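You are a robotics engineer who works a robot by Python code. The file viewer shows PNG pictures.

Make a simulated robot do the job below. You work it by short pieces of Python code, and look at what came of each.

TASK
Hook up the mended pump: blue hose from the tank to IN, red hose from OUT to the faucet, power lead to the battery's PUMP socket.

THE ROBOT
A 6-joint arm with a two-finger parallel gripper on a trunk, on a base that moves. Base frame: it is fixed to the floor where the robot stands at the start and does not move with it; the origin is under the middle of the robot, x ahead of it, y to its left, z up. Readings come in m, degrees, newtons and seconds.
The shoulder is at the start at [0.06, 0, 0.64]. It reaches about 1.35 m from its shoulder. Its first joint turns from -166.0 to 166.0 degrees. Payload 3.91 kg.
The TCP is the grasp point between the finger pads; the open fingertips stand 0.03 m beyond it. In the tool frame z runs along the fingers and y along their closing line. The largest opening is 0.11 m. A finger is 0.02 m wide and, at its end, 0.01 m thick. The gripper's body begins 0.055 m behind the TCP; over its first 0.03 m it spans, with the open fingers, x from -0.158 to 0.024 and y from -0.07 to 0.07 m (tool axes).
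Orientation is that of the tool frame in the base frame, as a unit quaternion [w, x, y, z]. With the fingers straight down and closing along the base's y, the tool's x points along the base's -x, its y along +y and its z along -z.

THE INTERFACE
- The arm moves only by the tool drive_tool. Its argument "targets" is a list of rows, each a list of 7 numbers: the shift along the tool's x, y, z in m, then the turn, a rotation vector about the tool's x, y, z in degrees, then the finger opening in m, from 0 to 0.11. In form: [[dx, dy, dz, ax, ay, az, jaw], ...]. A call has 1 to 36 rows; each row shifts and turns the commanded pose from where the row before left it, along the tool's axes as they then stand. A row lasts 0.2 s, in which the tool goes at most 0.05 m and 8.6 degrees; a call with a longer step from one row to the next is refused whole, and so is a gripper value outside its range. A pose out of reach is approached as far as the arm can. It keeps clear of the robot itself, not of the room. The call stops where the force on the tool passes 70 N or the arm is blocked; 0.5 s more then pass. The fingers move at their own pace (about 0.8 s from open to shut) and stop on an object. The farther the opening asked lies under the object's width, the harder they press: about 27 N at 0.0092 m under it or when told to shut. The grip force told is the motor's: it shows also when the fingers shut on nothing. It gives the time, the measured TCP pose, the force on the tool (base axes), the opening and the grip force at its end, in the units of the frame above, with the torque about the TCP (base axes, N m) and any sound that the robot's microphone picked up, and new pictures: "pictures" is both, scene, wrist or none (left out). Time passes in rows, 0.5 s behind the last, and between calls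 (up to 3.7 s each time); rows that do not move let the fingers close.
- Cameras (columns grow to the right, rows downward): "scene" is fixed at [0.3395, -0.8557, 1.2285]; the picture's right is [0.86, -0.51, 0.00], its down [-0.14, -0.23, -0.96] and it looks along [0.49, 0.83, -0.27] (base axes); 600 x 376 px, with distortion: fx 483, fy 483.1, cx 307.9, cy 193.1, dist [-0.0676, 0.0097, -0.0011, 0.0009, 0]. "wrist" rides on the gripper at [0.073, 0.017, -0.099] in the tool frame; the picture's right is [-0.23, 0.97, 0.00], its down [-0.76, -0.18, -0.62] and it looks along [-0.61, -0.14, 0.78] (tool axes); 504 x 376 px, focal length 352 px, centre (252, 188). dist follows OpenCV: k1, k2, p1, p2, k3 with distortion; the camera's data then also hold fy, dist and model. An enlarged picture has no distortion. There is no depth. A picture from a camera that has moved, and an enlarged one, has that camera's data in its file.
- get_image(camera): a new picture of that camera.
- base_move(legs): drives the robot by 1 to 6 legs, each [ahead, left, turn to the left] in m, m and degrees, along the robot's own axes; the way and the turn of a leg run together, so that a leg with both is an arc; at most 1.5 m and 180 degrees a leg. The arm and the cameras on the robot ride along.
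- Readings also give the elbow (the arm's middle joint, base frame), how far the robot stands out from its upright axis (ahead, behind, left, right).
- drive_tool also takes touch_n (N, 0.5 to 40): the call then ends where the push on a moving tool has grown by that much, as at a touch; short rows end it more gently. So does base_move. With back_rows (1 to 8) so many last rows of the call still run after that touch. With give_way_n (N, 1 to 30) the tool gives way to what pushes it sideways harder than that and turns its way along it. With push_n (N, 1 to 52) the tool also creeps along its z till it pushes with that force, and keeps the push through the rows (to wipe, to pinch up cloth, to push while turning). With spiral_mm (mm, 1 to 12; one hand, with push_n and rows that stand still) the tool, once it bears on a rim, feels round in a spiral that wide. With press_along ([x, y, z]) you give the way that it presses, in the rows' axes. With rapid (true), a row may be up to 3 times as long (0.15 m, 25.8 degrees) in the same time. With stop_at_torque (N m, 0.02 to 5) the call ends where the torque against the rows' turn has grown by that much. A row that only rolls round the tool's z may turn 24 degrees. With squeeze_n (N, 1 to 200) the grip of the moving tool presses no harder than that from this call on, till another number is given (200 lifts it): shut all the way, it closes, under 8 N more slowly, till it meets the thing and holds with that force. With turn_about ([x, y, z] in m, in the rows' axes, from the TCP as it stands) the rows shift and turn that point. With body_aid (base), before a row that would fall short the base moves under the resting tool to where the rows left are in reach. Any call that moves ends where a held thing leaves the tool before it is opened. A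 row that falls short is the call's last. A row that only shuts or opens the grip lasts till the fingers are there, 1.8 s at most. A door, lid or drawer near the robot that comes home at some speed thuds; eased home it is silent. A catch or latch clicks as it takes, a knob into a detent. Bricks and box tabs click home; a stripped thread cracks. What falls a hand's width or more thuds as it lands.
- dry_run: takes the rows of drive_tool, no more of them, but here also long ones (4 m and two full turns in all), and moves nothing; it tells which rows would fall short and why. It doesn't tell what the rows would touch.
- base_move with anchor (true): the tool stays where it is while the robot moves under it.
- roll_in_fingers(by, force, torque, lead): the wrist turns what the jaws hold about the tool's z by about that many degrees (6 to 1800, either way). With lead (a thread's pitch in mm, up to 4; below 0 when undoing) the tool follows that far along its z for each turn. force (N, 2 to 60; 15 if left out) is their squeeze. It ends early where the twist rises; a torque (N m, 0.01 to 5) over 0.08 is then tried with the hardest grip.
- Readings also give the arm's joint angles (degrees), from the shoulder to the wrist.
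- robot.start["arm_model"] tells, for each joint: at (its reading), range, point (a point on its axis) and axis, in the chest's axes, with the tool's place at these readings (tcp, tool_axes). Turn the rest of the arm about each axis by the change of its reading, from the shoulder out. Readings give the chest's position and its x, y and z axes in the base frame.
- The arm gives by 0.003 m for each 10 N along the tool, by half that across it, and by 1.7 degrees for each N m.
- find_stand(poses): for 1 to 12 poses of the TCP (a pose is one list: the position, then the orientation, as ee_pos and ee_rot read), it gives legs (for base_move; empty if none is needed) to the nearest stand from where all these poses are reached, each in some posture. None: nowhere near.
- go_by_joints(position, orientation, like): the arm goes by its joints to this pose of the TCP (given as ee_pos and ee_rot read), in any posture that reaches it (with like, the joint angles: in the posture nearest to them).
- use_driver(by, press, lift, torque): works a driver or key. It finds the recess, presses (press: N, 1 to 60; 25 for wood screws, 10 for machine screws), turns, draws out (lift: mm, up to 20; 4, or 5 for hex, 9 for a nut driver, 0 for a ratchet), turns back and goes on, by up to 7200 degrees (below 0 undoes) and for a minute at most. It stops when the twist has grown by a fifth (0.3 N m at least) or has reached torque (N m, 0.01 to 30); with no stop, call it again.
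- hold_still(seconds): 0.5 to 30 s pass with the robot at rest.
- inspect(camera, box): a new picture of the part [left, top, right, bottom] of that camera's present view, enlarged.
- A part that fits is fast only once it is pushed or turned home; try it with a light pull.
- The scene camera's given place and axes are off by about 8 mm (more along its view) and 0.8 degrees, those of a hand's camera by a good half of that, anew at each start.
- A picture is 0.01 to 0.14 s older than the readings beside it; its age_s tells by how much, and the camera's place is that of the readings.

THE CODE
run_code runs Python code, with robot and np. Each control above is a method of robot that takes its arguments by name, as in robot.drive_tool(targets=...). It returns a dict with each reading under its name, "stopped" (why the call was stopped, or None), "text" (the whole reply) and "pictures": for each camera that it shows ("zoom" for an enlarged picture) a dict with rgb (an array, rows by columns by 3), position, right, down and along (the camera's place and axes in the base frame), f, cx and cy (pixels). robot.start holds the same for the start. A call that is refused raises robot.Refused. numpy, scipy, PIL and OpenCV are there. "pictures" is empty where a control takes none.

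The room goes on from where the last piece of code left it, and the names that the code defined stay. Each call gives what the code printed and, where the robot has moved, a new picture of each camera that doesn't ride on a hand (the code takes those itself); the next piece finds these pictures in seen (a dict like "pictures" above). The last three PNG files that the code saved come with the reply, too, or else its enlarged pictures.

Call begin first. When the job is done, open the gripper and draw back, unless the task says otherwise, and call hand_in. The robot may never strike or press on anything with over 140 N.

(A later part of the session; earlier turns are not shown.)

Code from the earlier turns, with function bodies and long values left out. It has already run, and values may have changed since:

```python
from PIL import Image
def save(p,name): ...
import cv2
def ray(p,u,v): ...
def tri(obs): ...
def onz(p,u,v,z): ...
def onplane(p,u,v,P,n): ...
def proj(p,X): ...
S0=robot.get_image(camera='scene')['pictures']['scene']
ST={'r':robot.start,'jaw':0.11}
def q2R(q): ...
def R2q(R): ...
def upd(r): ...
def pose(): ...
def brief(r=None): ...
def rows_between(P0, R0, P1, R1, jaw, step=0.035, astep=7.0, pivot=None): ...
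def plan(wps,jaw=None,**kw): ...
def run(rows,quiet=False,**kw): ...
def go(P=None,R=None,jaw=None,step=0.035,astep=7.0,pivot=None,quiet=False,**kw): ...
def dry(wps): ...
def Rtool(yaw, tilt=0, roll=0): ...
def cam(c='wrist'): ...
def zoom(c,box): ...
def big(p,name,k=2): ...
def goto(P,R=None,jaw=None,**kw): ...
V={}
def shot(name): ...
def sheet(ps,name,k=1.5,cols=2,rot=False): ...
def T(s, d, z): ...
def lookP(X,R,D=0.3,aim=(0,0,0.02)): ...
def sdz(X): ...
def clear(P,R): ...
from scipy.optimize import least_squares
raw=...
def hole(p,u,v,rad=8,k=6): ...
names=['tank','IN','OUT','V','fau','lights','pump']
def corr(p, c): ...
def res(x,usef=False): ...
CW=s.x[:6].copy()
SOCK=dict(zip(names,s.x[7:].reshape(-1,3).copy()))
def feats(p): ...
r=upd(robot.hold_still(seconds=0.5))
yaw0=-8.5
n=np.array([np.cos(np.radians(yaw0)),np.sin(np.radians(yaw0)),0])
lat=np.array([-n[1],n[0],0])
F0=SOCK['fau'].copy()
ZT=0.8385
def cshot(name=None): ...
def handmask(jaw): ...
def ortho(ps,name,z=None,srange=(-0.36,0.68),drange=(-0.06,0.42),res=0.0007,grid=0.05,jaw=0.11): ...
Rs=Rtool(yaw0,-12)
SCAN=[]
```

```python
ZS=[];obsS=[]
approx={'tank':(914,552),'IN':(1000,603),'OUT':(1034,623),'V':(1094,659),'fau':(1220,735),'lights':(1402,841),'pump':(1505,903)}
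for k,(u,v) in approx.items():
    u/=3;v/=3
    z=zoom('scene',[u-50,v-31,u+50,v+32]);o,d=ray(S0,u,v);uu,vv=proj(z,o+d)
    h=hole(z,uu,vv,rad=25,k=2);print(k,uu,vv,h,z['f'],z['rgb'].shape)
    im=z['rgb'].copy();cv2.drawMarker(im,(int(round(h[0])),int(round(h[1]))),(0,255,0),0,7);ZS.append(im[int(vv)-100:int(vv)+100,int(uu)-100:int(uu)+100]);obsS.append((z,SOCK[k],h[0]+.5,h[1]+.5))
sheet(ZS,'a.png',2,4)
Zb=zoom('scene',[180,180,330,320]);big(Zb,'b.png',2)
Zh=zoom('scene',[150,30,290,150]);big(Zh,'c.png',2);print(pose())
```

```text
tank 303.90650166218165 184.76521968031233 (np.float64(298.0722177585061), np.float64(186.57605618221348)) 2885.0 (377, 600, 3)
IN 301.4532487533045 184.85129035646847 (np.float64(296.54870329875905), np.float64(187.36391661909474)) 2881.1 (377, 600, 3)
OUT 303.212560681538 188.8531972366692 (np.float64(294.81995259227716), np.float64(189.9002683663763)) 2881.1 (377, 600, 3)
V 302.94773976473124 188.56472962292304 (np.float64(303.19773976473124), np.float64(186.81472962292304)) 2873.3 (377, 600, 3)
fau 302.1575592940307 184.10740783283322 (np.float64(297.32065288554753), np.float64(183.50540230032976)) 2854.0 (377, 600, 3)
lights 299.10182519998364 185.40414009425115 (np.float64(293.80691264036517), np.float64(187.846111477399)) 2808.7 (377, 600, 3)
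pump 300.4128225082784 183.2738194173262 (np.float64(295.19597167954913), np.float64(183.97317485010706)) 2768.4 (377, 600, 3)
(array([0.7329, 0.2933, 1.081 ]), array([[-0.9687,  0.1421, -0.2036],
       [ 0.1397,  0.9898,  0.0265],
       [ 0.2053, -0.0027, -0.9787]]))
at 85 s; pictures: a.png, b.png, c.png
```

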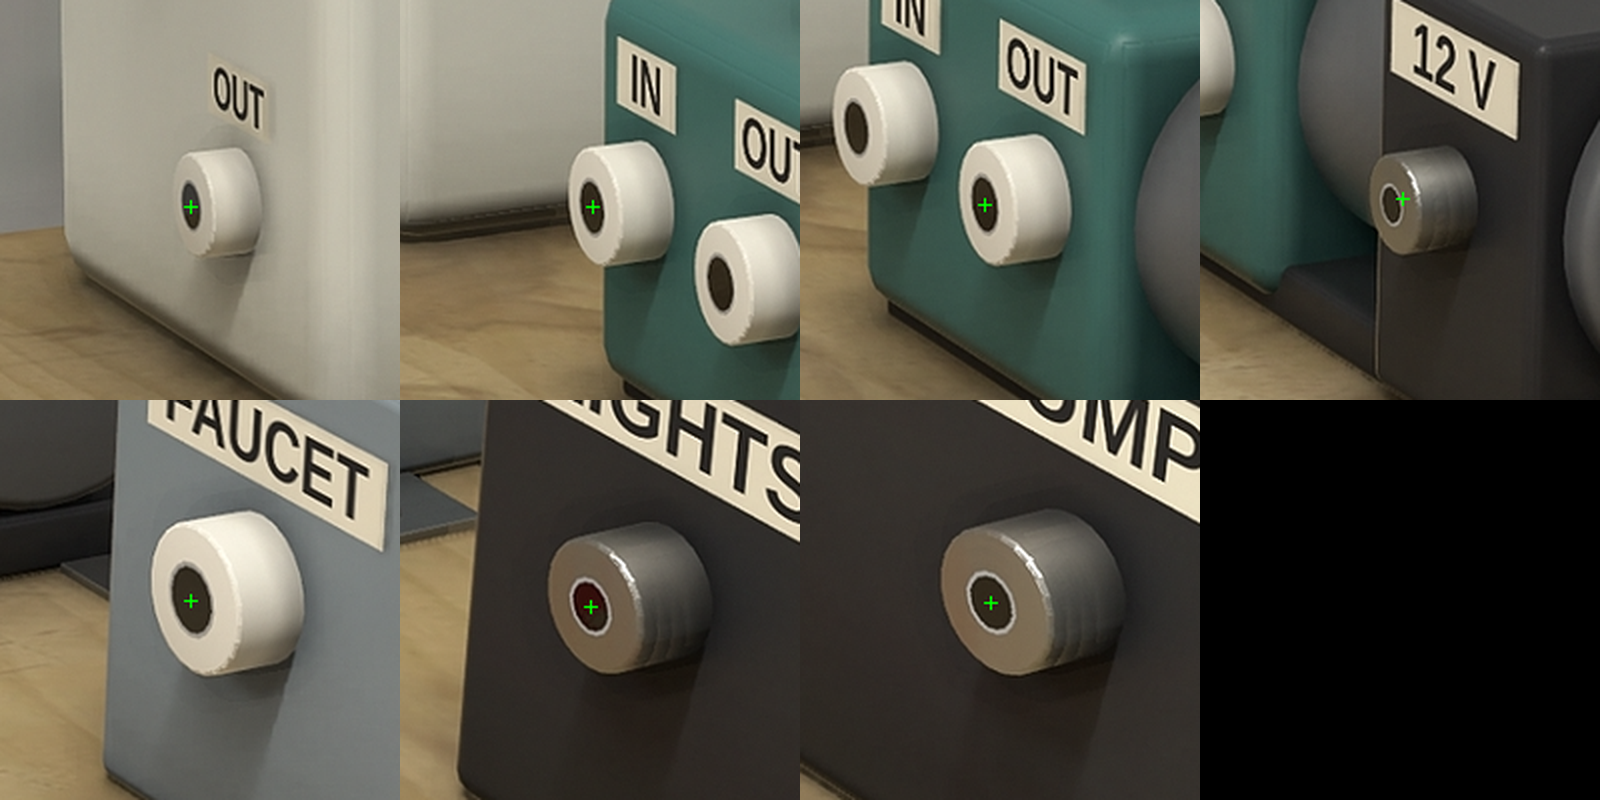

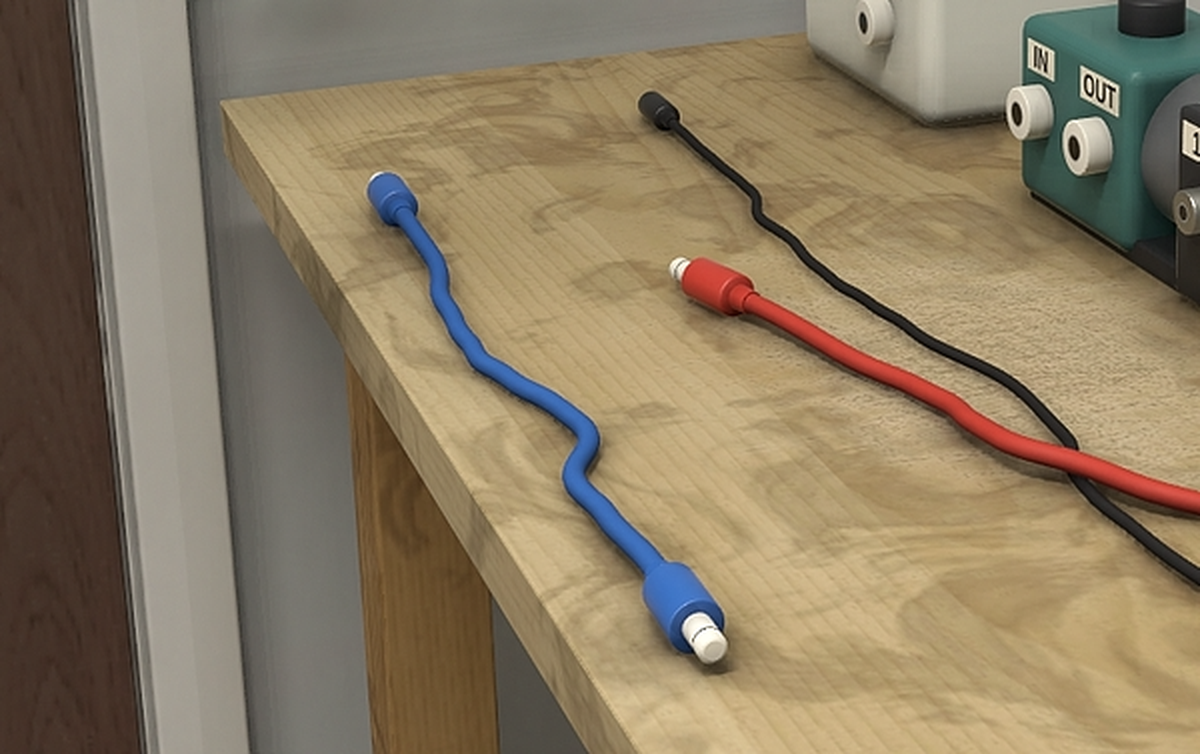

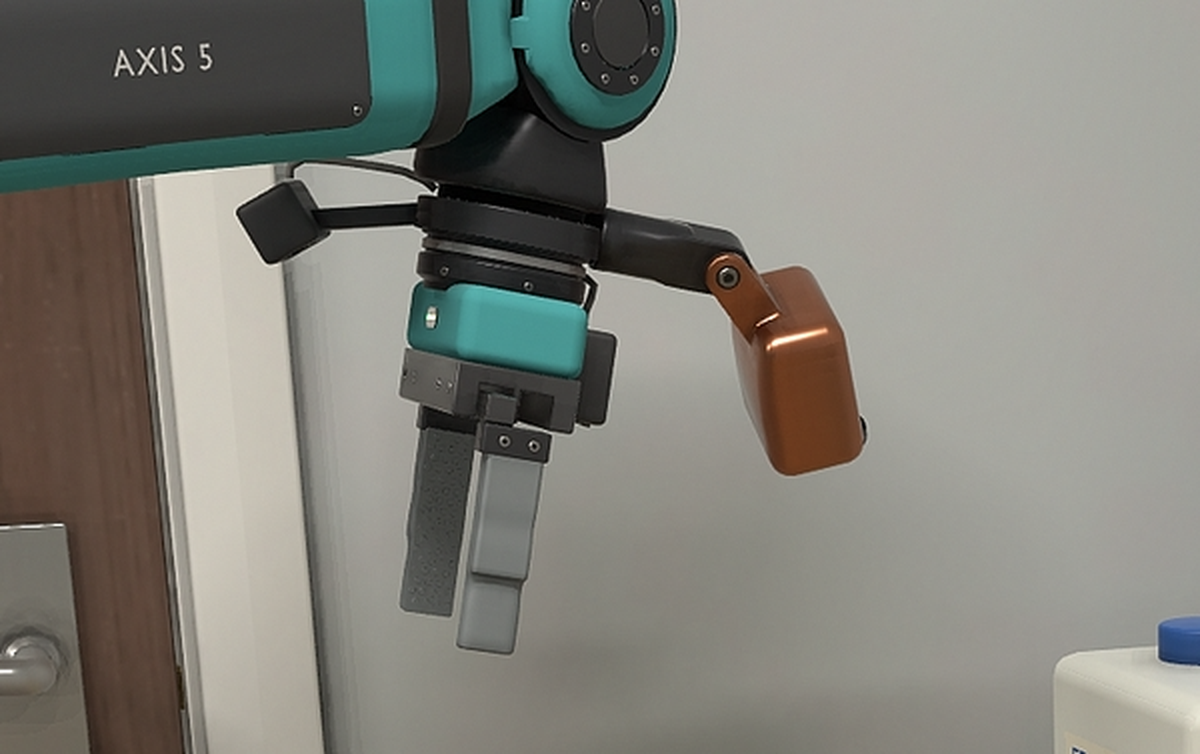

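```python
z,X,u,v=obsS[3];obsS[3]=(z,X,u-6,v+2.5)
P,R=pose()
extra=[(Zb,T(0.6465,0.301,ZT),110,50.5),(Zb,T(-0.035,0.266,ZT+0.009),356,324.5),(Zh,P+R@np.array([0.01,0.055,0.03]),200,304.5),(Zh,P+R@np.array([-0.01,0.055,0.03]),226,308.5),(Zh,P+R@np.array([0.01,-0.065,0.03]),229,325),(Zh,P+R@np.array([-0.01,-0.065,0.03]),256.5,328)]
def resS(c):
    o=[]
    for i,(z,X,u,v) in enumerate(obsS+extra):
        o.append((proj(corr(z,c),X)-(u,v))/z['f']*np.linalg.norm(X-z['position'])*1000*(1 if i<7 else 0.4))
    return np.concatenate(o+[c[:3]/0.01*0.3,c[3:]/0.014*0.3])
s2=least_squares(resS,np.zeros(6),x_scale=0.01);CS=s2.x;print(CS[:3],np.degrees(CS[3:]));print(s2.fun[:-6].reshape(-1,2).round(2))
q=corr(Zh,CS)
for k,(u,v) in {'or_low':(785,476),'or_far':(862,455),'or_top':(838,325),'cam_out':(236,210),'cam_low':(272,265)}.items():
    print(k,[R.T@(onplane(q,u/2,v/2,P+R[:,1]*yy,R[:,1])-P) for yy in (0.02,-0.05,-0.07)])
q=corr(S0,CS);Fs=T(0,0,0.9)
for k,(u,v) in {'outlet':(1236,500),'spoutfront':(1224,470),'top':(1283,417),'stem':(1322,600)}.items():
    print(k,sdz(onplane(q,u/3,v/3,Fs,lat)))
Ff=T(0,-0.013,0.9)
for k,(u,v) in {'tanktopFL':(880,405),'tanktopFR':(945,433),'pumptop':(1005,552),'battop':(1603,803),'battopL':(1383,703)}.items():
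    print(k,sdz(onplane(q,u/3,v/3,Ff,n)))
for k,(u,v) in {'tankFR':(948,608),'fauFL':(1198,783),'fauFR':(1275,826),'batFL':(1368,888),'batFR':(1575,1020),'batBR':(1714,975),'wall':(1760,965)}.items(): print(k,sdz(onz(q,u/3,v/3,ZT)))
print('cap',sdz(tri([(q,953/3,388/3),])[0]) if 0 else sdz(onplane(q,953/3,386/3,T(0.51,0,0),lat)))
```

```text
[0.002  0.0048 0.0076] [-0.4691  0.7686  0.8351]
[[ 0.61  0.09]
 [-0.14  0.13]
 [-0.2  -0.03]
 [ 0.51  0.44]
 [ 0.42  0.12]
 [-0.16 -0.11]
 [-0.6  -0.23]
 [-0.09  0.27]
 [ 0.85  0.21]
 [-0.12 -0.19]
 [-0.69 -0.4 ]
 [-0.26 -0.5 ]
 [-0.6  -0.32]]
or_low [array([-0.1328,  0.02  , -0.0498]), array([-0.1109, -0.05  , -0.0521]), array([-0.1046, -0.07  , -0.0528])]
or_far [array([-0.1645,  0.02  , -0.0637]), array([-0.1407, -0.05  , -0.0652]), array([-0.1339, -0.07  , -0.0656])]
or_top [array([-0.1454,  0.02  , -0.1143]), array([-0.1227, -0.05  , -0.1128]), array([-0.1163, -0.07  , -0.1124])]
cam_out [array([ 0.0961,  0.02  , -0.114 ]), array([ 0.1048, -0.05  , -0.1125]), array([ 0.1073, -0.07  , -0.1121])]
cam_low [array([ 0.0807,  0.02  , -0.0963]), array([ 0.0903, -0.05  , -0.0959]), array([ 0.093 , -0.07  , -0.0958])]
outlet [-0.     -0.0042  1.0333]
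spoutfront [-0.      0.0052  1.0521]
top [-0.     -0.0347  1.0802]
stem [-0.     -0.0722  0.9634]
tanktopFL [ 0.589  -0.013   1.0054]
tanktopFR [ 0.4375 -0.013   1.0025]
pumptop [ 0.3208 -0.013   0.9245]
battop [-0.2737 -0.013   0.9513]
battopL [-0.1279 -0.013   0.9489]
tankFR [ 0.4569 -0.0235  0.8385]
fauFL [ 0.0347 -0.0107  0.8385]
fauFR [-0.0389 -0.0171  0.8385]
batFL [-0.1256 -0.0159  0.8385]
batFR [-0.2714 -0.0176  0.8385]
batBR [-0.2727 -0.1105  0.8385]
wall [-0.2766 -0.1394  0.8385]
cap [ 0.51   -0.0536  1.031 ]
at 85 s; pictures: none, as the robot has not moved
```

```python
def wz(box=None):
    z=zoom('wrist',box or [130,20,380,207]);return corr(z,CW)
def sz(X,w=50):
    u,v=proj(corr(S0,CS),X);u=min(max(u,w),600-w);v=min(max(v,w*.627),376-w*.627)
    return corr(zoom('scene',[u-w,v-w*.627,u+w,v+w*.627]),CS)
def local(p,s_,d_,z,half=0.05,res=0.0002,name=None,tick=0.01):
    ss=np.arange(s_+half,s_-half,-res);dd=np.arange(d_-half,d_+half,res)
    Sg,Dg=np.meshgrid(ss,dd);X=F0[None,None]+Sg[...,None]*lat-Dg[...,None]*n;X[...,2]=z
    q=X-p['position'];zz=q@p['along'];u=(p['cx']+p['f']*(q@p['right'])/zz-.5).astype(np.float32);v=(p['cy']+p['f']*(q@p['down'])/zz-.5).astype(np.float32)
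    im=np.ascontiguousarray(cv2.remap(np.asarray(p['rgb']).astype(np.uint8),u,v,cv2.INTER_CUBIC))
    for a in np.arange(np.ceil((s_-half)/tick)*tick,s_+half,tick):
        x=int(round((s_+half-a)/res));cv2.putText(im,'%.2f'%a,(x-15,12),0,0.38,(255,255,0),1)
        for b in np.arange(np.ceil((d_-half)/tick)*tick,d_+half,tick):
            y=int(round((b-d_+half)/res));cv2.drawMarker(im,(x,y),(255,0,255),0,5);cv2.putText(im,'%.2f'%b,(1,y+4),0,0.38,(255,255,0),1)
    if name: Image.fromarray(im).save(name)
    return im
def lookdown(s_,d_,yaw,D=0.22,tilt=-15):
    R=Rtool(yaw,tilt);X=T(s_,d_,ZT+0.009);P=lookP(X,R,D,aim=(0.015,0,0.02));return P,R
def zoomat(X,w=70):
    p=cshot();u,v=proj(p,X);u=min(max(u,w),504-w);v=min(max(v,w*.746),376-w*.746)
    return wz([u-w,v-w*.746,u+w,v+w*.746])
P,R=lookdown(0.425,0.259,yaw0+90);print(sdz(P),clear(P,R))
go(T(0.40,0.27,1.08),Rtool(yaw0+90,-5));go(P,R)
z1=zoomat(T(0.425,0.259,ZT+0.009),100);big(z1,'b.png',1.5)
local(z1,0.42,0.26,ZT+0.009,res=0.00012,name='a.png');
```

```text
[0.4283 0.27   0.9472] {'cam_out': (np.float64(0.361), np.float64(0.287), np.float64(1.084)), 'cam_low': (np.float64(0.369), np.float64(0.287), np.float64(1.061)), 'orL1': (np.float64(0.564), np.float64(0.33), np.float64(0.978)), 'orL2': (np.float64(0.564), np.float64(0.21), np.float64(0.978)), 'orF1': (np.float64(0.602), np.float64(0.33), np.float64(0.984)), 'orF2': (np.float64(0.602), np.float64(0.21), np.float64(0.984)), 'f1': (np.float64(0.421), np.float64(0.335), np.float64(0.918)), 'f2': (np.float64(0.421), np.float64(0.205), np.float64(0.918))}
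t 87.9 pos [0.7243, 0.1905, 1.0802] F [0.2, 0.8, -0.5] T [0.02, 0.01, -0.04] w 0.11 g 0.0 J [-17.4, 10.0, 0.0, 77.3, -4.6, 94.5, -64.4] stop None
t 89.3 pos [0.7249, 0.2206, 0.9449] F [-0.5, 0.3, 0.7] T [-0.03, -0.01, -0.01] w 0.11 g 0.0 J [-22.1, 12.8, 0.0, 88.4, -12.9, 86.5, -57.6] stop None
at 89 s; pictures: scene, b.png, a.png
```

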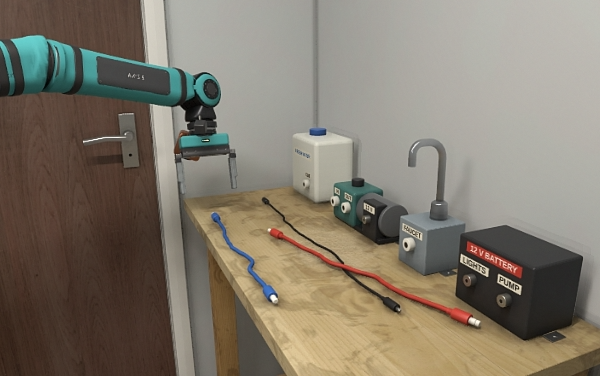

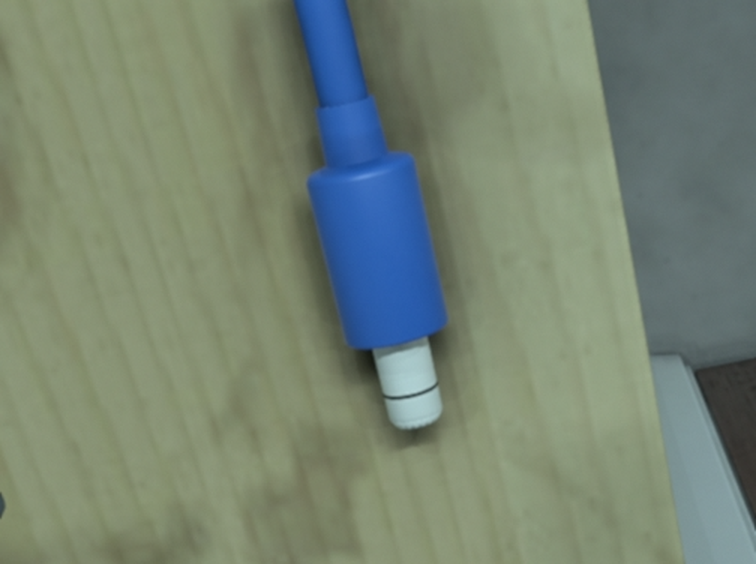

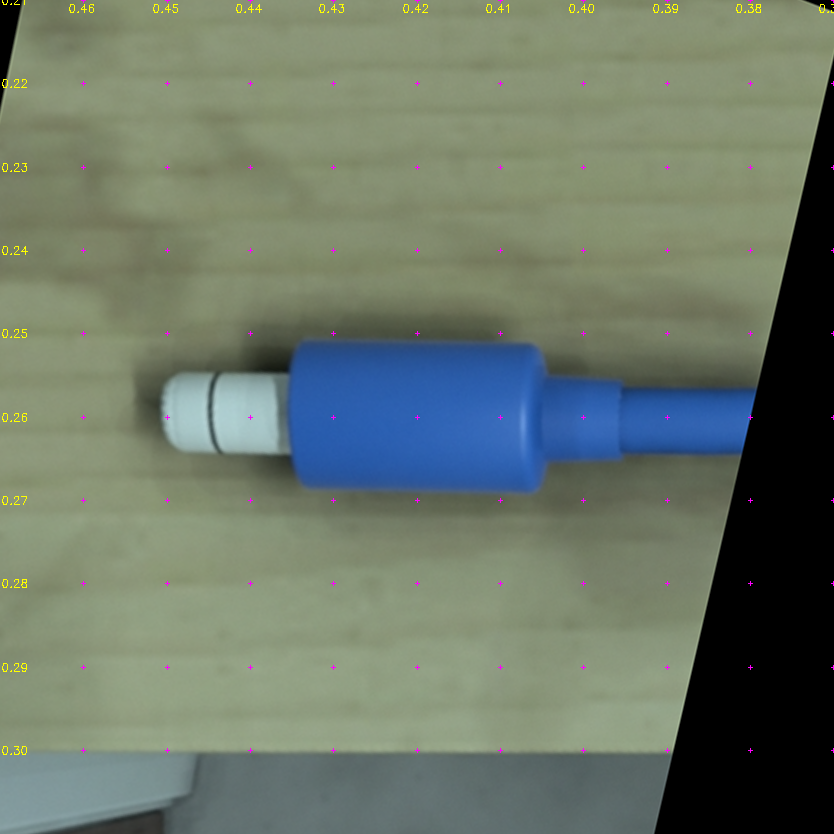

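```python
KT=np.array([0.01,0,0.03])
def PK(K,R): return np.array(K)-R@KT
def Kpos():
    P,R=pose();return P+R@KT
Rg=Rtool(yaw0+89,40);Kg=T(0.415,0.26,ZT+0.0015)
dry([(PK(Kg+[0,0,0.04],Rg),Rg),(PK(Kg,Rg),Rg),(PK(Kg+[0,0,0.06],Rg),Rg),(PK(T(0.4836,0.06,0.88),Rtool(yaw0,40)),Rtool(yaw0,40)),(PK(T(0.4836,0.019,0.879),Rtool(yaw0,40)),Rtool(yaw0,40))])
go(PK(Kg+[0,0,0.07],Rg),Rg,jaw=0.045)
go(PK(Kg+[0,0,0.025],Rg),Rg);print(sdz(Kpos()))
big(cshot(),'a.png');big(sz(Kg,60),'b.png',1.5)
```

```text
every row is in reach
t 91.5 pos [0.7324, 0.1925, 0.942] F [0.1, -0.1, 0.1] T [-0.03, 0.02, -0.01] w 0.0442 g 0.0 J [-5.5, 6.7, 0.0, 101.0, 42.6, 66.8, -90.4] stop None
t 92.6 pos [0.7335, 0.1942, 0.894] F [0.2, -0.5, 0.4] T [-0.01, -0.01, 0.01] w 0.0442 g 0.0 J [-5.7, 7.8, 0.0, 104.7, 43.9, 62.8, -94.0] stop None
[0.4152 0.2585 0.8646]
at 93 s; pictures: scene, a.png, b.png
```

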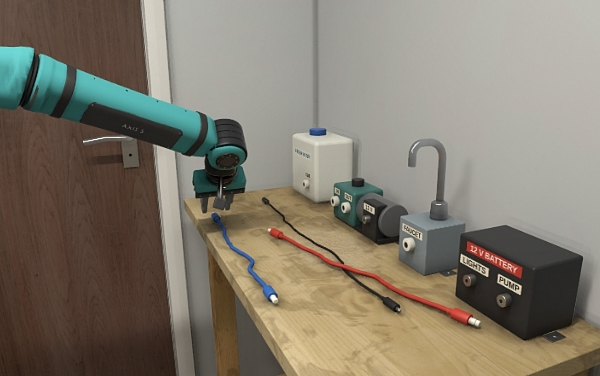

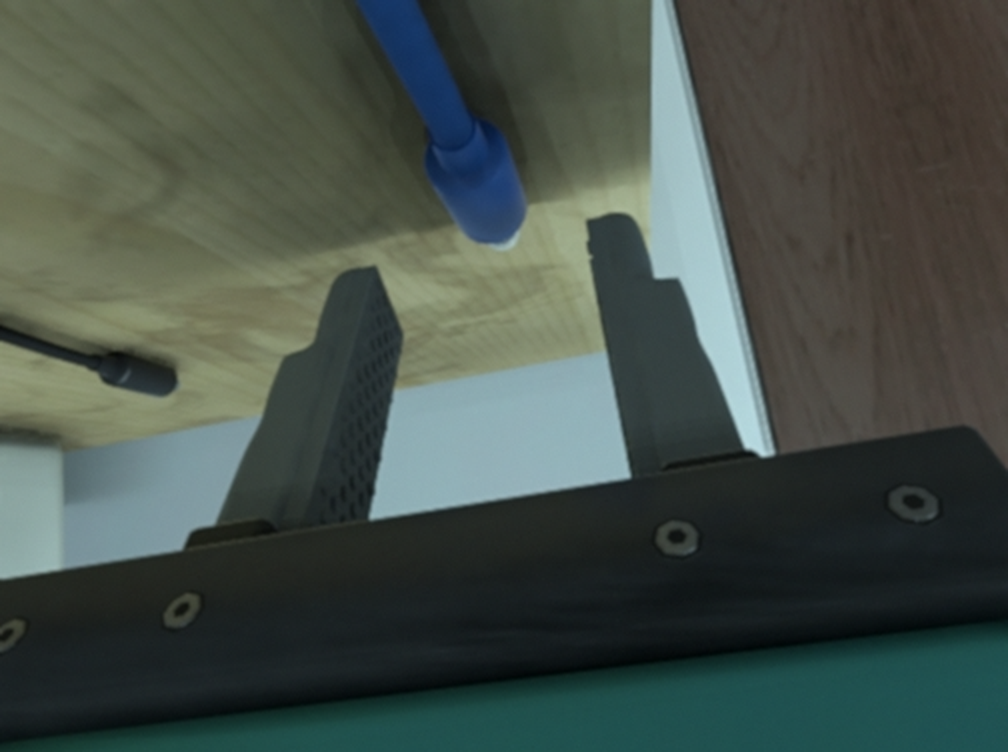

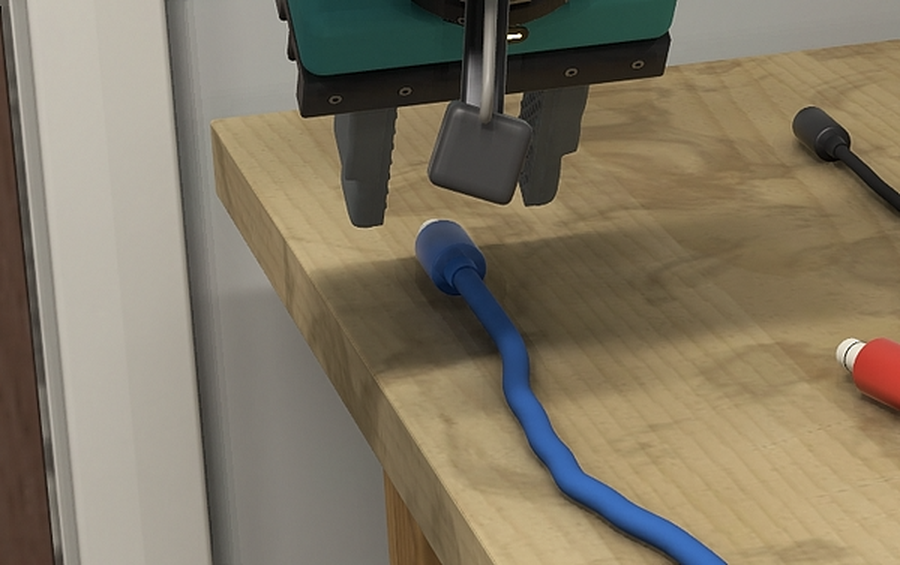

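```python
def shift(v,jaw=None,step=0.035,quiet=False,**kw):
    P,R=pose();return go(P+np.array(v),R,jaw,step=step,quiet=quiet,**kw)
go(PK(Kg+[0,0,0.008],Rg),Rg);print(sdz(Kpos()))
r=shift([0,0,-0.013],step=0.001,touch_n=3);print(sdz(Kpos()),ZT)
big(cshot(),'a.png');big(sz(Kg,50),'b.png',1.5)
```

```text
t 93.2 pos [0.7308, 0.1959, 0.8778] F [-0.2, 0.0, -0.2] T [-0.02, 0.01, 0.0] w 0.0442 g 0.1 J [-5.8, 8.3, 0.0, 105.9, 44.6, 62.3, -95.4] stop None
[0.4165 0.2618 0.8484]
STOPPED t: 96.0
ee_pos: [0.7296, 0.1945, 0.87]
ee_rot: [0.26, -0.608, 0.716, 0.222]
ft_force: [1.1, 1.0, 1.7]
wrist_torque: [0.03, -0.08, -0.01]
width: 0.0445
gripper_force: 0.4
joint angles: [-5.7, 8.5, 0.0, 106.5, 45.0, 61.7, -96.2]
elbow: [0.1945, 0.0124, 1.2206]
joints allow a turn about the tool's z of: [260.0, -70.0]
robot x, y, heading: [-0.005, -0.0001, 0.2]
stands out: [0.783, 0.305, 0.305, 0.305]
chest position: [0.0633, 0.0001, 0.6385]
chest axes: [[1.0, 0.0, -0.0037], [0.0, 1.0, -0.0004], [0.0037, 0.0004, 1.0]]
stopped in row 11: the force on the tool changed by as much as was asked; the commanded pose now lies on the row's line, as far along as the tool got
t 96.0 pos [0.7296, 0.1945, 0.87] F [1.1, 1.0, 1.7] T [0.03, -0.08, -0.01] w 0.0445 g 0.4 J [-5.7, 8.5, 0.0, 106.5, 45.0, 61.7, -96.2] stop stopped in row 11: the force on the tool changed by as much as was asked; the commanded pose now lies on the row's line, as far along as the tool got
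[0.415  0.2627 0.8406] 0.8385
at 96 s; pictures: scene, a.png, b.png
```

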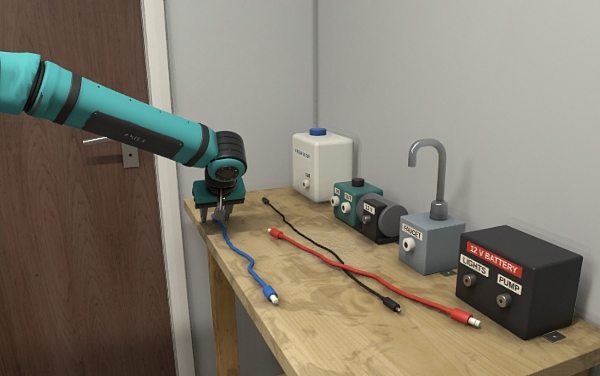

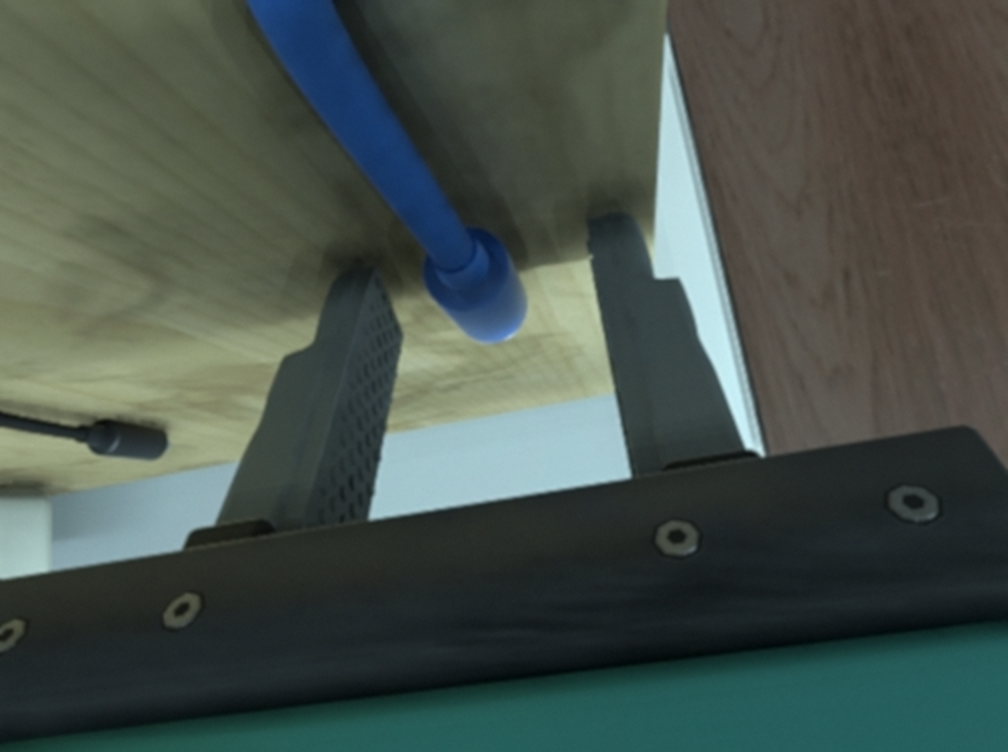

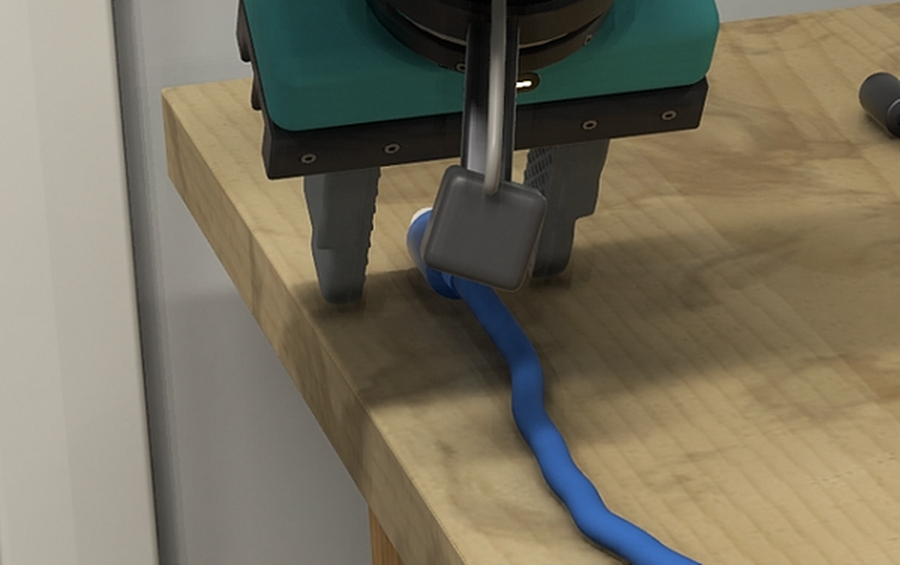

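```python
def grip(j,rows=1,**kw):
    return run([[0,0,0,0,0,0,j]]*rows,**kw)
shift(n*0.002+np.array([0,0,0.001]));print(sdz(Kpos()))
grip(0.026);grip(0.0,3);K_g=Kpos();print(sdz(K_g))
a=cshot();
shift([0,0,0.04],step=0.01)
b=cshot();sheet([a,b],'a.png',1.6)
```

```text
t 96.5 pos [0.7329, 0.1939, 0.8701] F [-0.7, 0.2, 0.1] T [0.01, 0.0, -0.04] w 0.0445 g 0.0 J [-5.6, 8.7, 0.0, 106.1, 44.8, 62.0, -96.0] stop None
[0.4148 0.2594 0.8407]
t 97.1 pos [0.7324, 0.1938, 0.87] F [1.0, -0.1, -0.9] T [0.0, -0.02, 0.02] w 0.0255 g 0.1 J [-5.6, 8.7, 0.0, 106.1, 44.8, 62.0, -96.0] stop None
t 98.1 pos [0.7328, 0.1938, 0.8702] F [0.4, 0.8, 1.1] T [0.03, 0.0, -0.02] w 0.0167 g 27.1 J [-5.5, 8.7, 0.0, 106.2, 45.3, 61.9, -96.4] stop None
[0.415  0.2595 0.8409]
t 99.7 pos [0.733, 0.1949, 0.9115] F [0.0, 1.4, 0.4] T [0.04, -0.02, -0.01] w 0.0167 g 26.8 J [-5.6, 7.5, 0.0, 103.4, 43.9, 64.8, -93.2] stop None
at 100 s; pictures: scene, a.png
```

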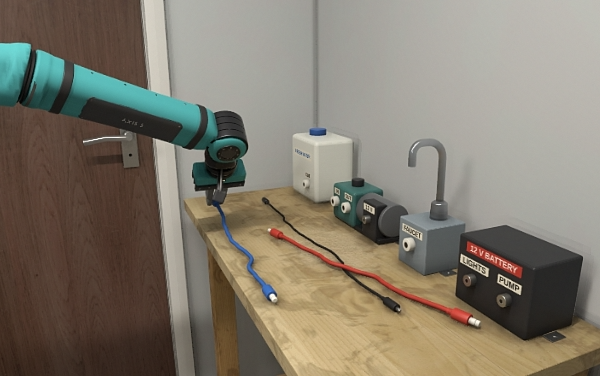

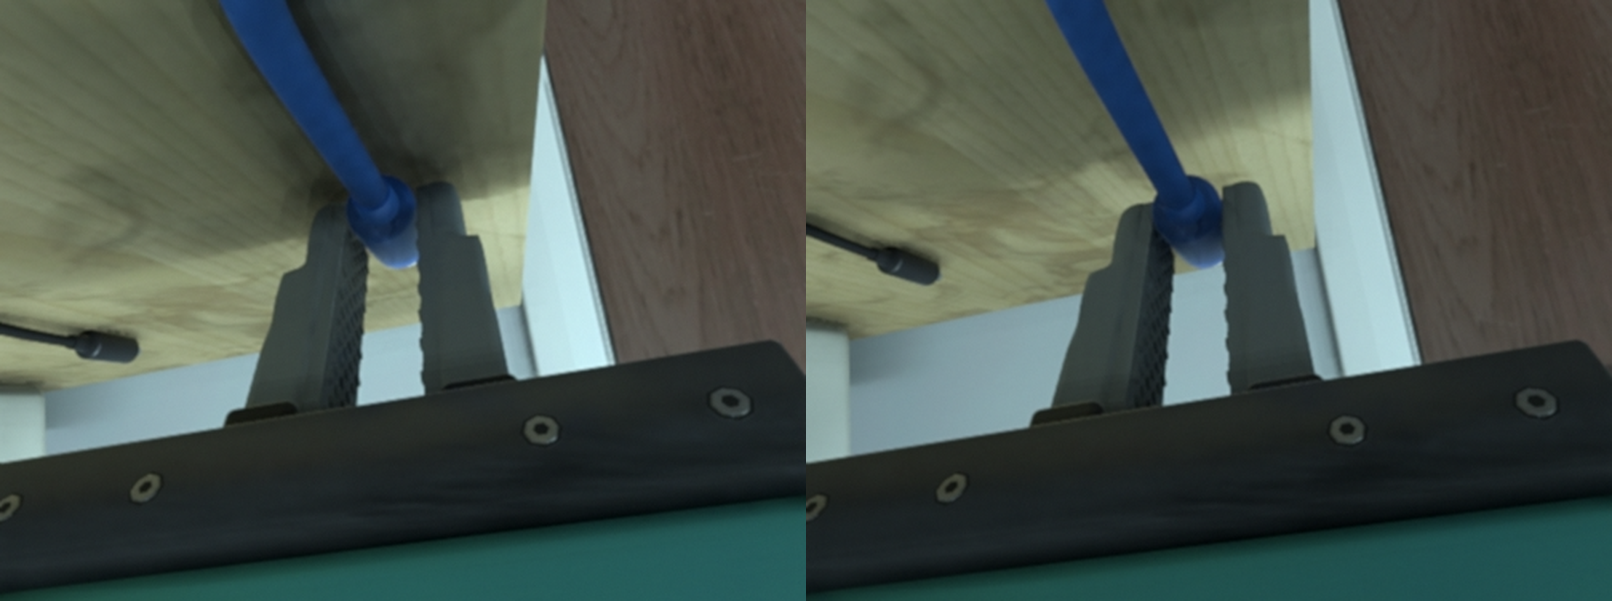

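```python
def goK(K,R,**kw): 
    return go(PK(K,R),R,pivot=KT,**kw)
Ri=Rtool(yaw0,40)
goK(T(0.47,0.21,0.89),Rtool(yaw0+50,40),step=0.02,astep=5)
goK(T(0.4836,0.12,0.885),Ri,step=0.02,astep=5)
goK(T(0.4836,0.06,0.879),Ri,step=0.01);print(sdz(Kpos()))
a=cshot();b=sz(SOCK['tank']-n*0.03,50);big(b,'b.png',2);big(a,'a.png',1.5)
```

```text
t 101.8 pos [0.7841, 0.2435, 0.9193] F [0.2, 0.1, -0.3] T [-0.02, -0.02, 0.04] w 0.0167 g 27.2 J [-14.2, 6.2, 0.0, 103.9, 29.1, 36.7, -45.7] stop None
t 104.8 pos [0.87, 0.2564, 0.9137] F [-0.3, 0.1, 0.0] T [-0.04, 0.01, 0.0] w 0.0167 g 26.8 J [-22.2, 14.5, 0.0, 93.8, -31.5, 39.8, 49.4] stop None
t 107.0 pos [0.9292, 0.2443, 0.9064] F [-1.3, -0.3, 0.2] T [-0.04, 0.0, 0.01] w 0.0167 g 26.8 J [-19.6, 19.6, 0.0, 87.2, -28.0, 39.8, 44.6] stop None
[0.4822 0.0612 0.877 ]
at 108 s; pictures: scene, b.png, a.png
```

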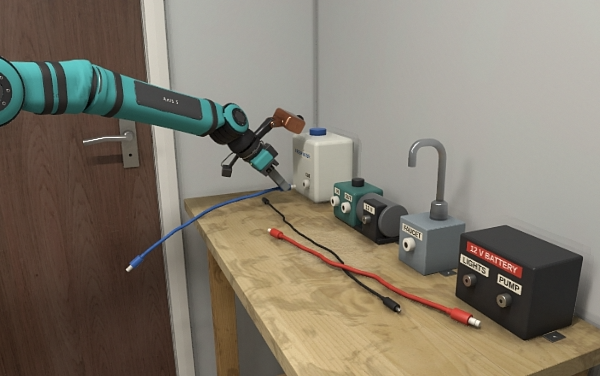

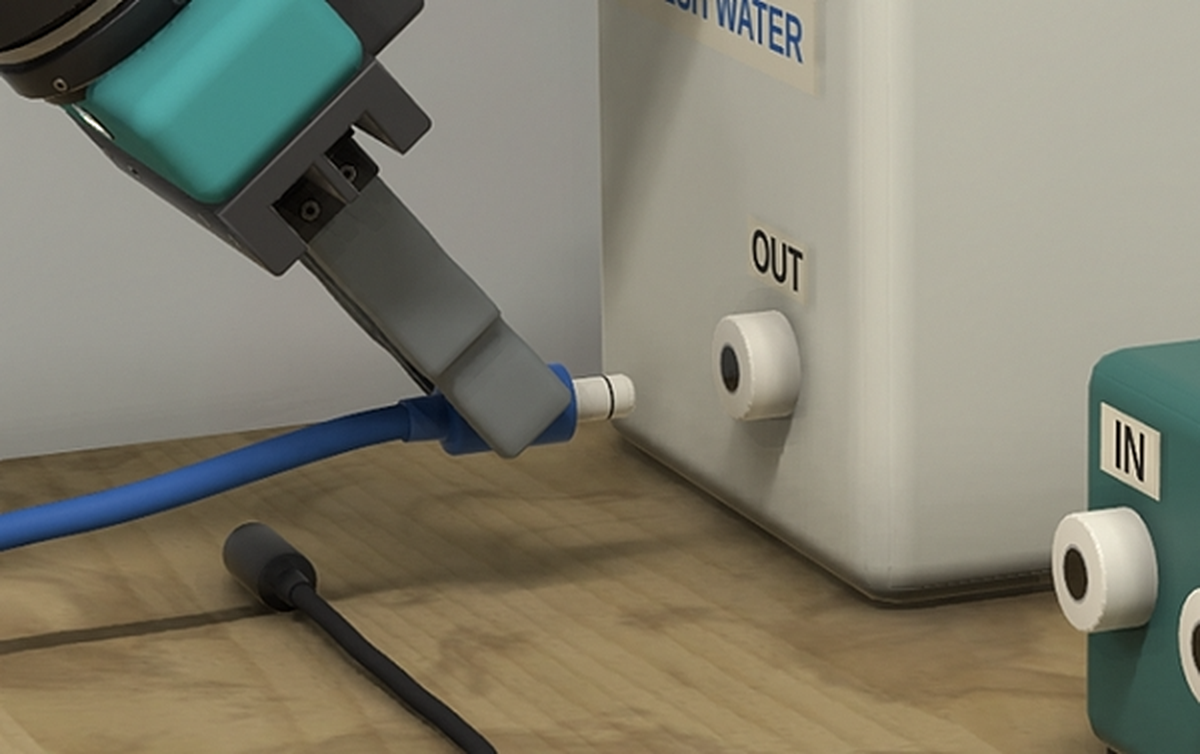

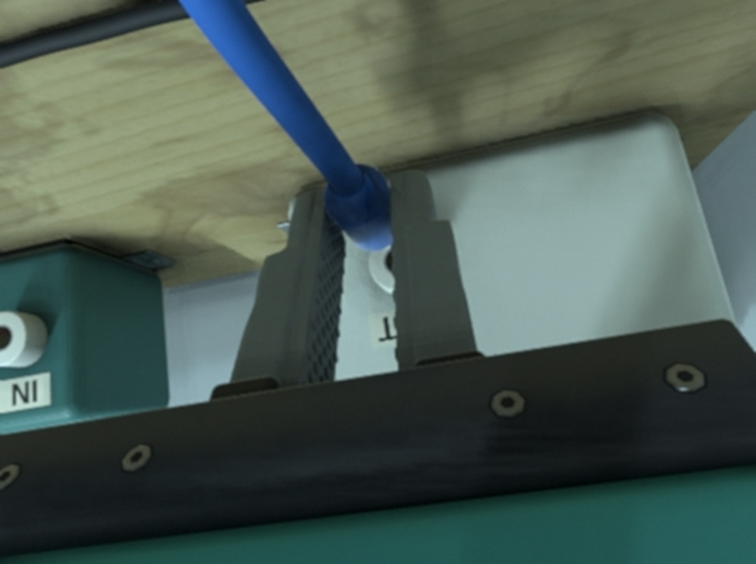

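```python
def overlay(p,pts,lines=(),k=2,circles=()):
    im=cv2.resize(np.asarray(p['rgb']).astype(np.uint8),None,fx=k,fy=k,interpolation=cv2.INTER_CUBIC)
    f=lambda X:tuple(int(round(c*16)) for c in proj(p,X)*k-0.5)
    for A,B in lines: cv2.line(im,f(A),f(B),(0,255,0),1,cv2.LINE_AA,4)
    for X in pts: cv2.circle(im,f(X),32,(255,0,255),-1,cv2.LINE_AA,4)
    for C,ax,rad,col in circles:
        e1=np.cross(ax,[0,0,1.]);e1/=np.linalg.norm(e1);e2=np.cross(ax,e1)
        cv2.polylines(im,[np.array([f(C+rad*(np.cos(t)*e1+np.sin(t)*e2)) for t in np.linspace(0,2*np.pi,40)])],True,col,1,cv2.LINE_AA,4)
    return im
P,R=pose();K=Kpos()
for nm,(u,v) in {'tip':(628,395),'stembase':(570,401),'bodyrear':(447,415),'hole':(730,367)}.items():
    print(nm,sdz(onplane(b,u/2,v/2,K,lat)))
tip=K+n*0.035+[0,0,0.0075]
cs=[(SOCK['tank'],n,0.012,(255,0,0)),(SOCK['tank'],n,0.005,(255,0,0)),(tip,n,0.0048,(255,255,0)),(tip-n*0.016,n,0.009,(255,255,0)),(tip-n*0.045,n,0.009,(255,255,0))]
Image.fromarray(overlay(b,[K],[(SOCK['tank'],SOCK['tank']-n*0.1)],circles=cs)).save('a.png')
w=wz([190,90,310,210]);Image.fromarray(overlay(w,[K],[(SOCK['tank'],SOCK['tank']-n*0.1)],circles=cs)).save('b.png')
```

```text
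tip [0.4822 0.026  0.8834]
stembase [0.4822 0.04   0.8836]
bodyrear [0.4822 0.0694 0.8838]
hole [0.4822 0.0011 0.8871]
at 108 s; pictures: a.png, b.png
```

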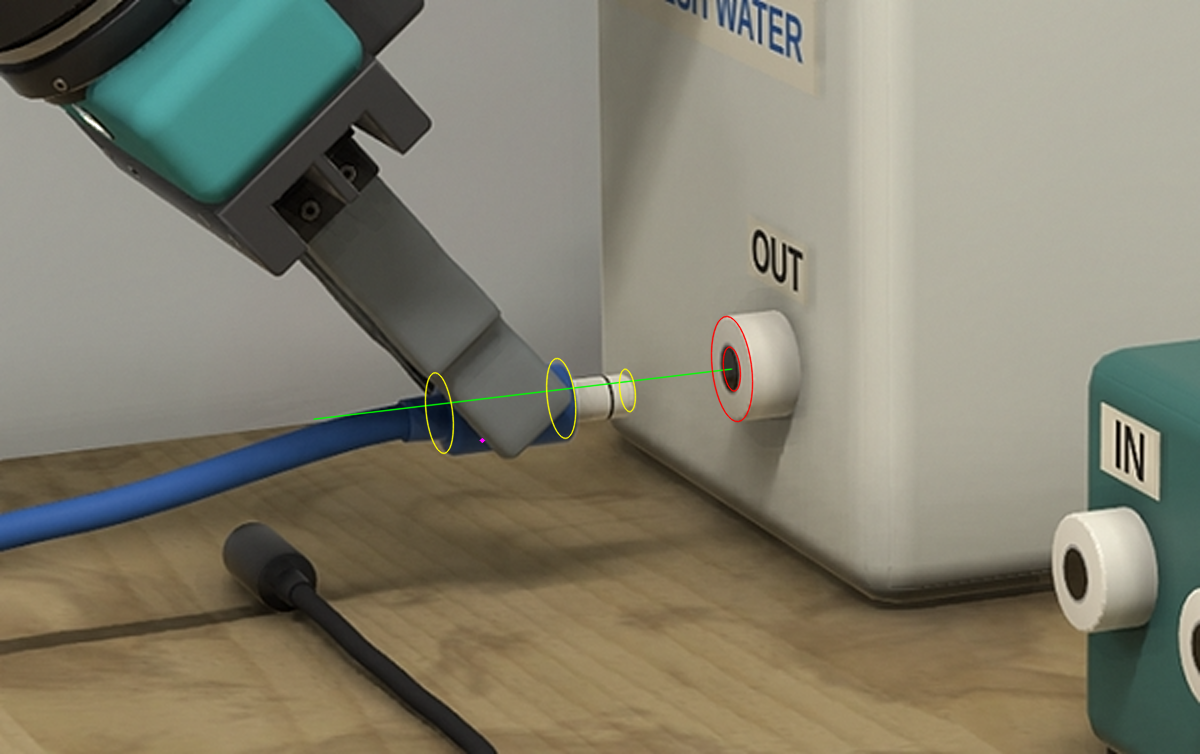

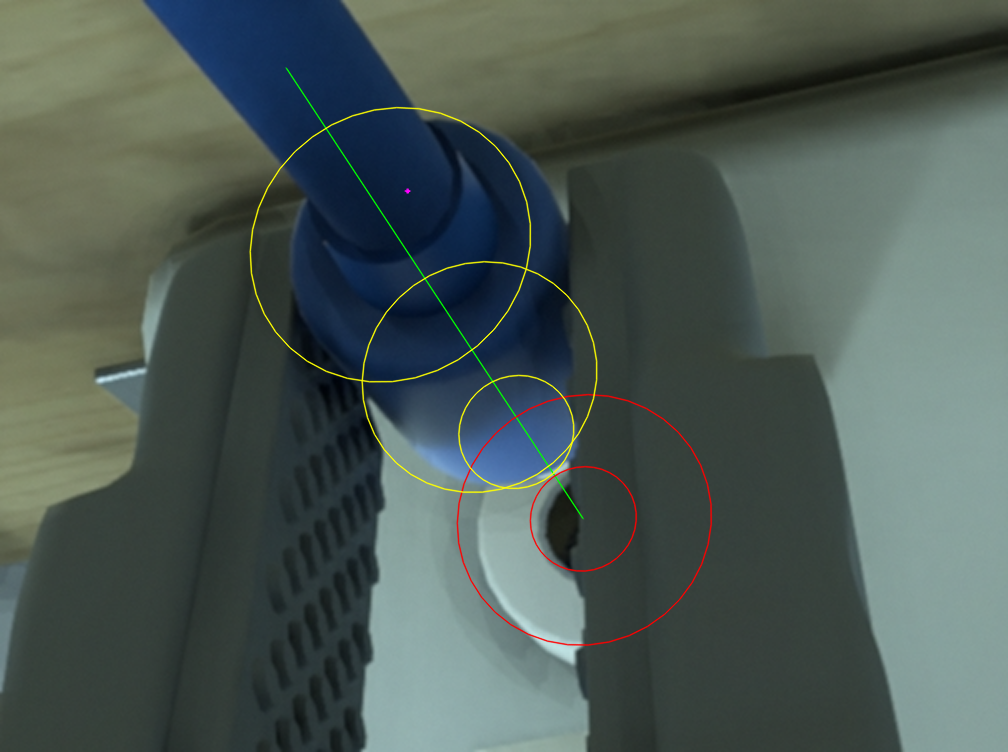

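```python
up=np.array([0,0,1.])
shift(lat*0.001+up*0.0033+n*0.02,step=0.005);print(sdz(Kpos()))
b=sz(SOCK['tank']-n*0.02,40);w=wz([190,90,310,210])
Image.fromarray(overlay(b,[],[(SOCK['tank'],SOCK['tank']-n*0.1)])).save('a.png');big(w,'b.png',1.5)
big(sz(T(0.48,0.0,0.99),60),'c.png',1.2)
```

```text
t 109.4 pos [0.9504, 0.242, 0.9111] F [-0.8, 0.1, -0.8] T [-0.02, 0.0, 0.0] w 0.0167 g 26.5 J [-19.0, 21.3, 0.0, 84.3, -26.8, 40.6, 42.8] stop None
[0.483  0.0398 0.8817]
at 110 s; pictures: scene, a.png, b.png, c.png
```

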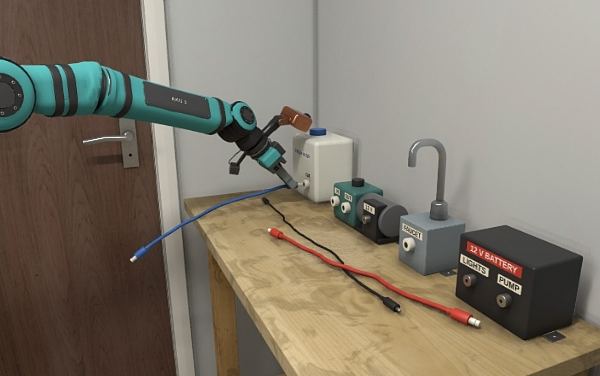

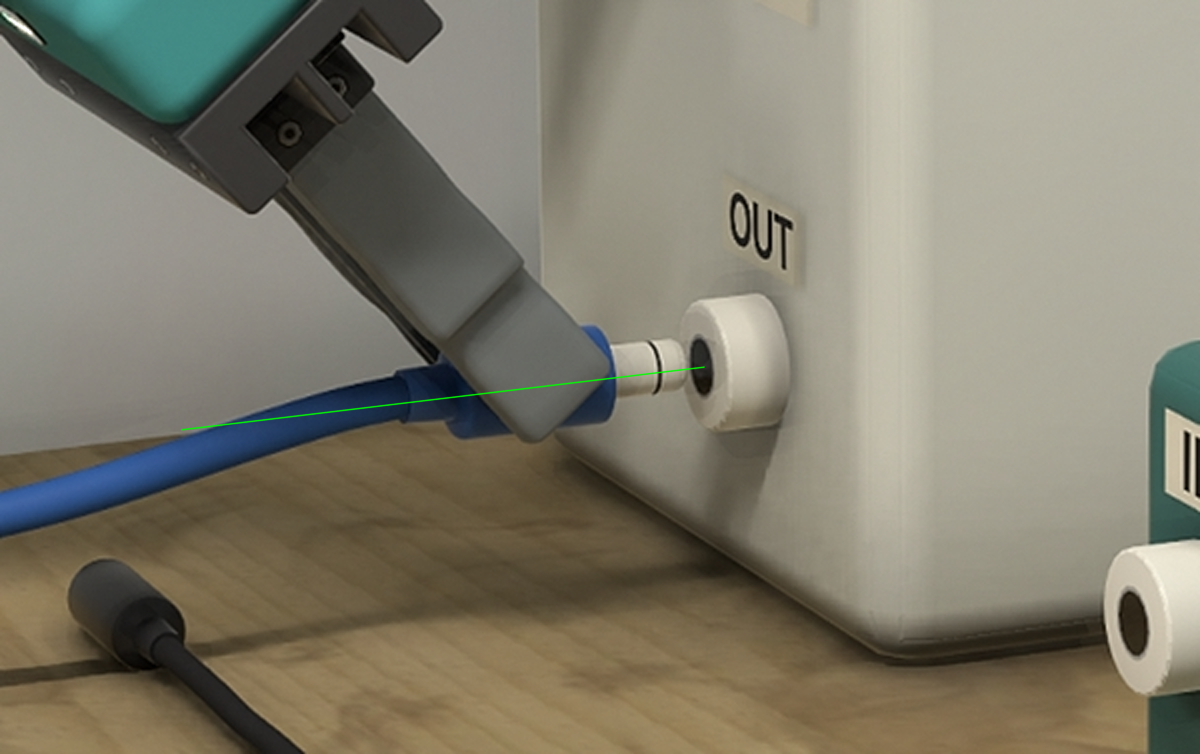

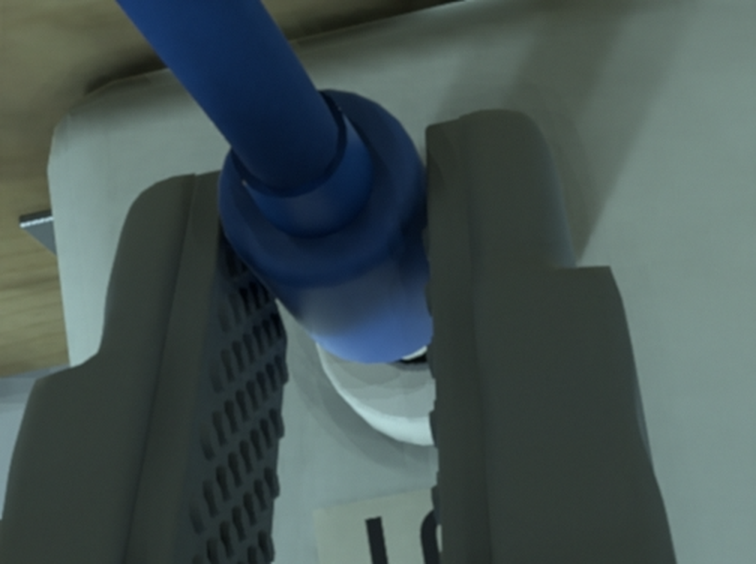

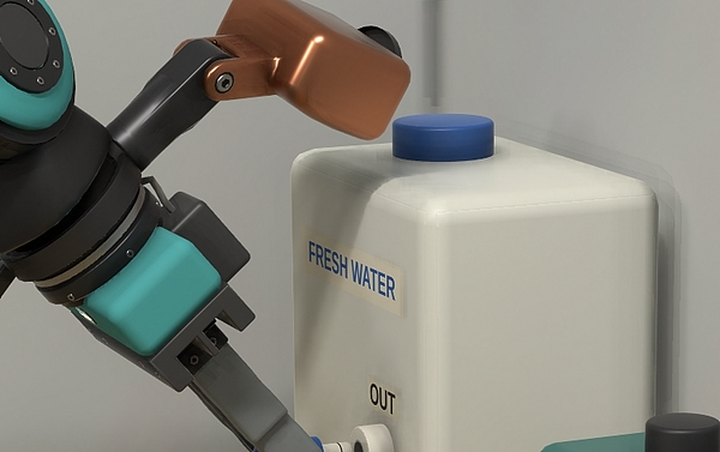

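```python
def Fsd(r=None):
    r=r or ST['r'];f=np.array(r.get('mean force',r['ft_force']));return np.array([f@lat,-f@n,f[2]])
shift(-up*0.0008+n*0.001,step=0.005)
r=shift(n*0.018,step=0.001,touch_n=6);print(sdz(Kpos()),Fsd())
b=sz(SOCK['tank']-n*0.02,40)
Image.fromarray(overlay(b,[],[(SOCK['tank'],SOCK['tank']-n*0.1)])).save('a.png')
```

```text
t 110.4 pos [0.951, 0.2416, 0.9103] F [-0.3, -1.1, -0.2] T [-0.01, 0.03, -0.01] w 0.0167 g 26.6 J [-19.0, 21.5, 0.0, 84.1, -26.8, 40.6, 42.8] stop None
STOPPED t: 114.7
ee_pos: [0.9648, 0.2396, 0.9109]
ee_rot: [0.337, 0.071, 0.938, -0.023]
ft_force: [-1.7, 0.6, -0.9]
wrist_torque: [0.04, 0.05, 0.0]
width: 0.0167
gripper_force: 26.3
joint angles: [-18.6, 22.8, 0.0, 82.1, -25.9, 41.5, 41.7]
elbow: [0.3178, 0.0828, 1.1693]
joints allow a turn about the tool's z of: [130.0, -210.0]
robot x, y, heading: [-0.005, -0.0001, 0.2]
stands out: [1.045, 0.305, 0.332, 0.305]
chest position: [0.0639, 0.0007, 0.6384]
chest axes: [[1.0, 0.0, -0.0047], [0.0, 1.0, -0.0013], [0.0047, 0.0013, 1.0]]
stopped in row 19: the force on the tool changed by as much as was asked; the commanded pose now lies on the row's line, as far along as the tool got
t 114.7 pos [0.9648, 0.2396, 0.9109] F [-1.7, 0.6, -0.9] T [0.04, 0.05, 0.0] w 0.0167 g 26.3 J [-18.6, 22.8, 0.0, 82.1, -25.9, 41.5, 41.7] stop stopped in row 19: the force on the tool changed by as much as was asked; the commanded pose now lies on the row's line, as far along as the tool got
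[0.4828 0.0255 0.8814] [ 0.3421  1.77   -0.9   ]
at 115 s; pictures: scene, a.png
```

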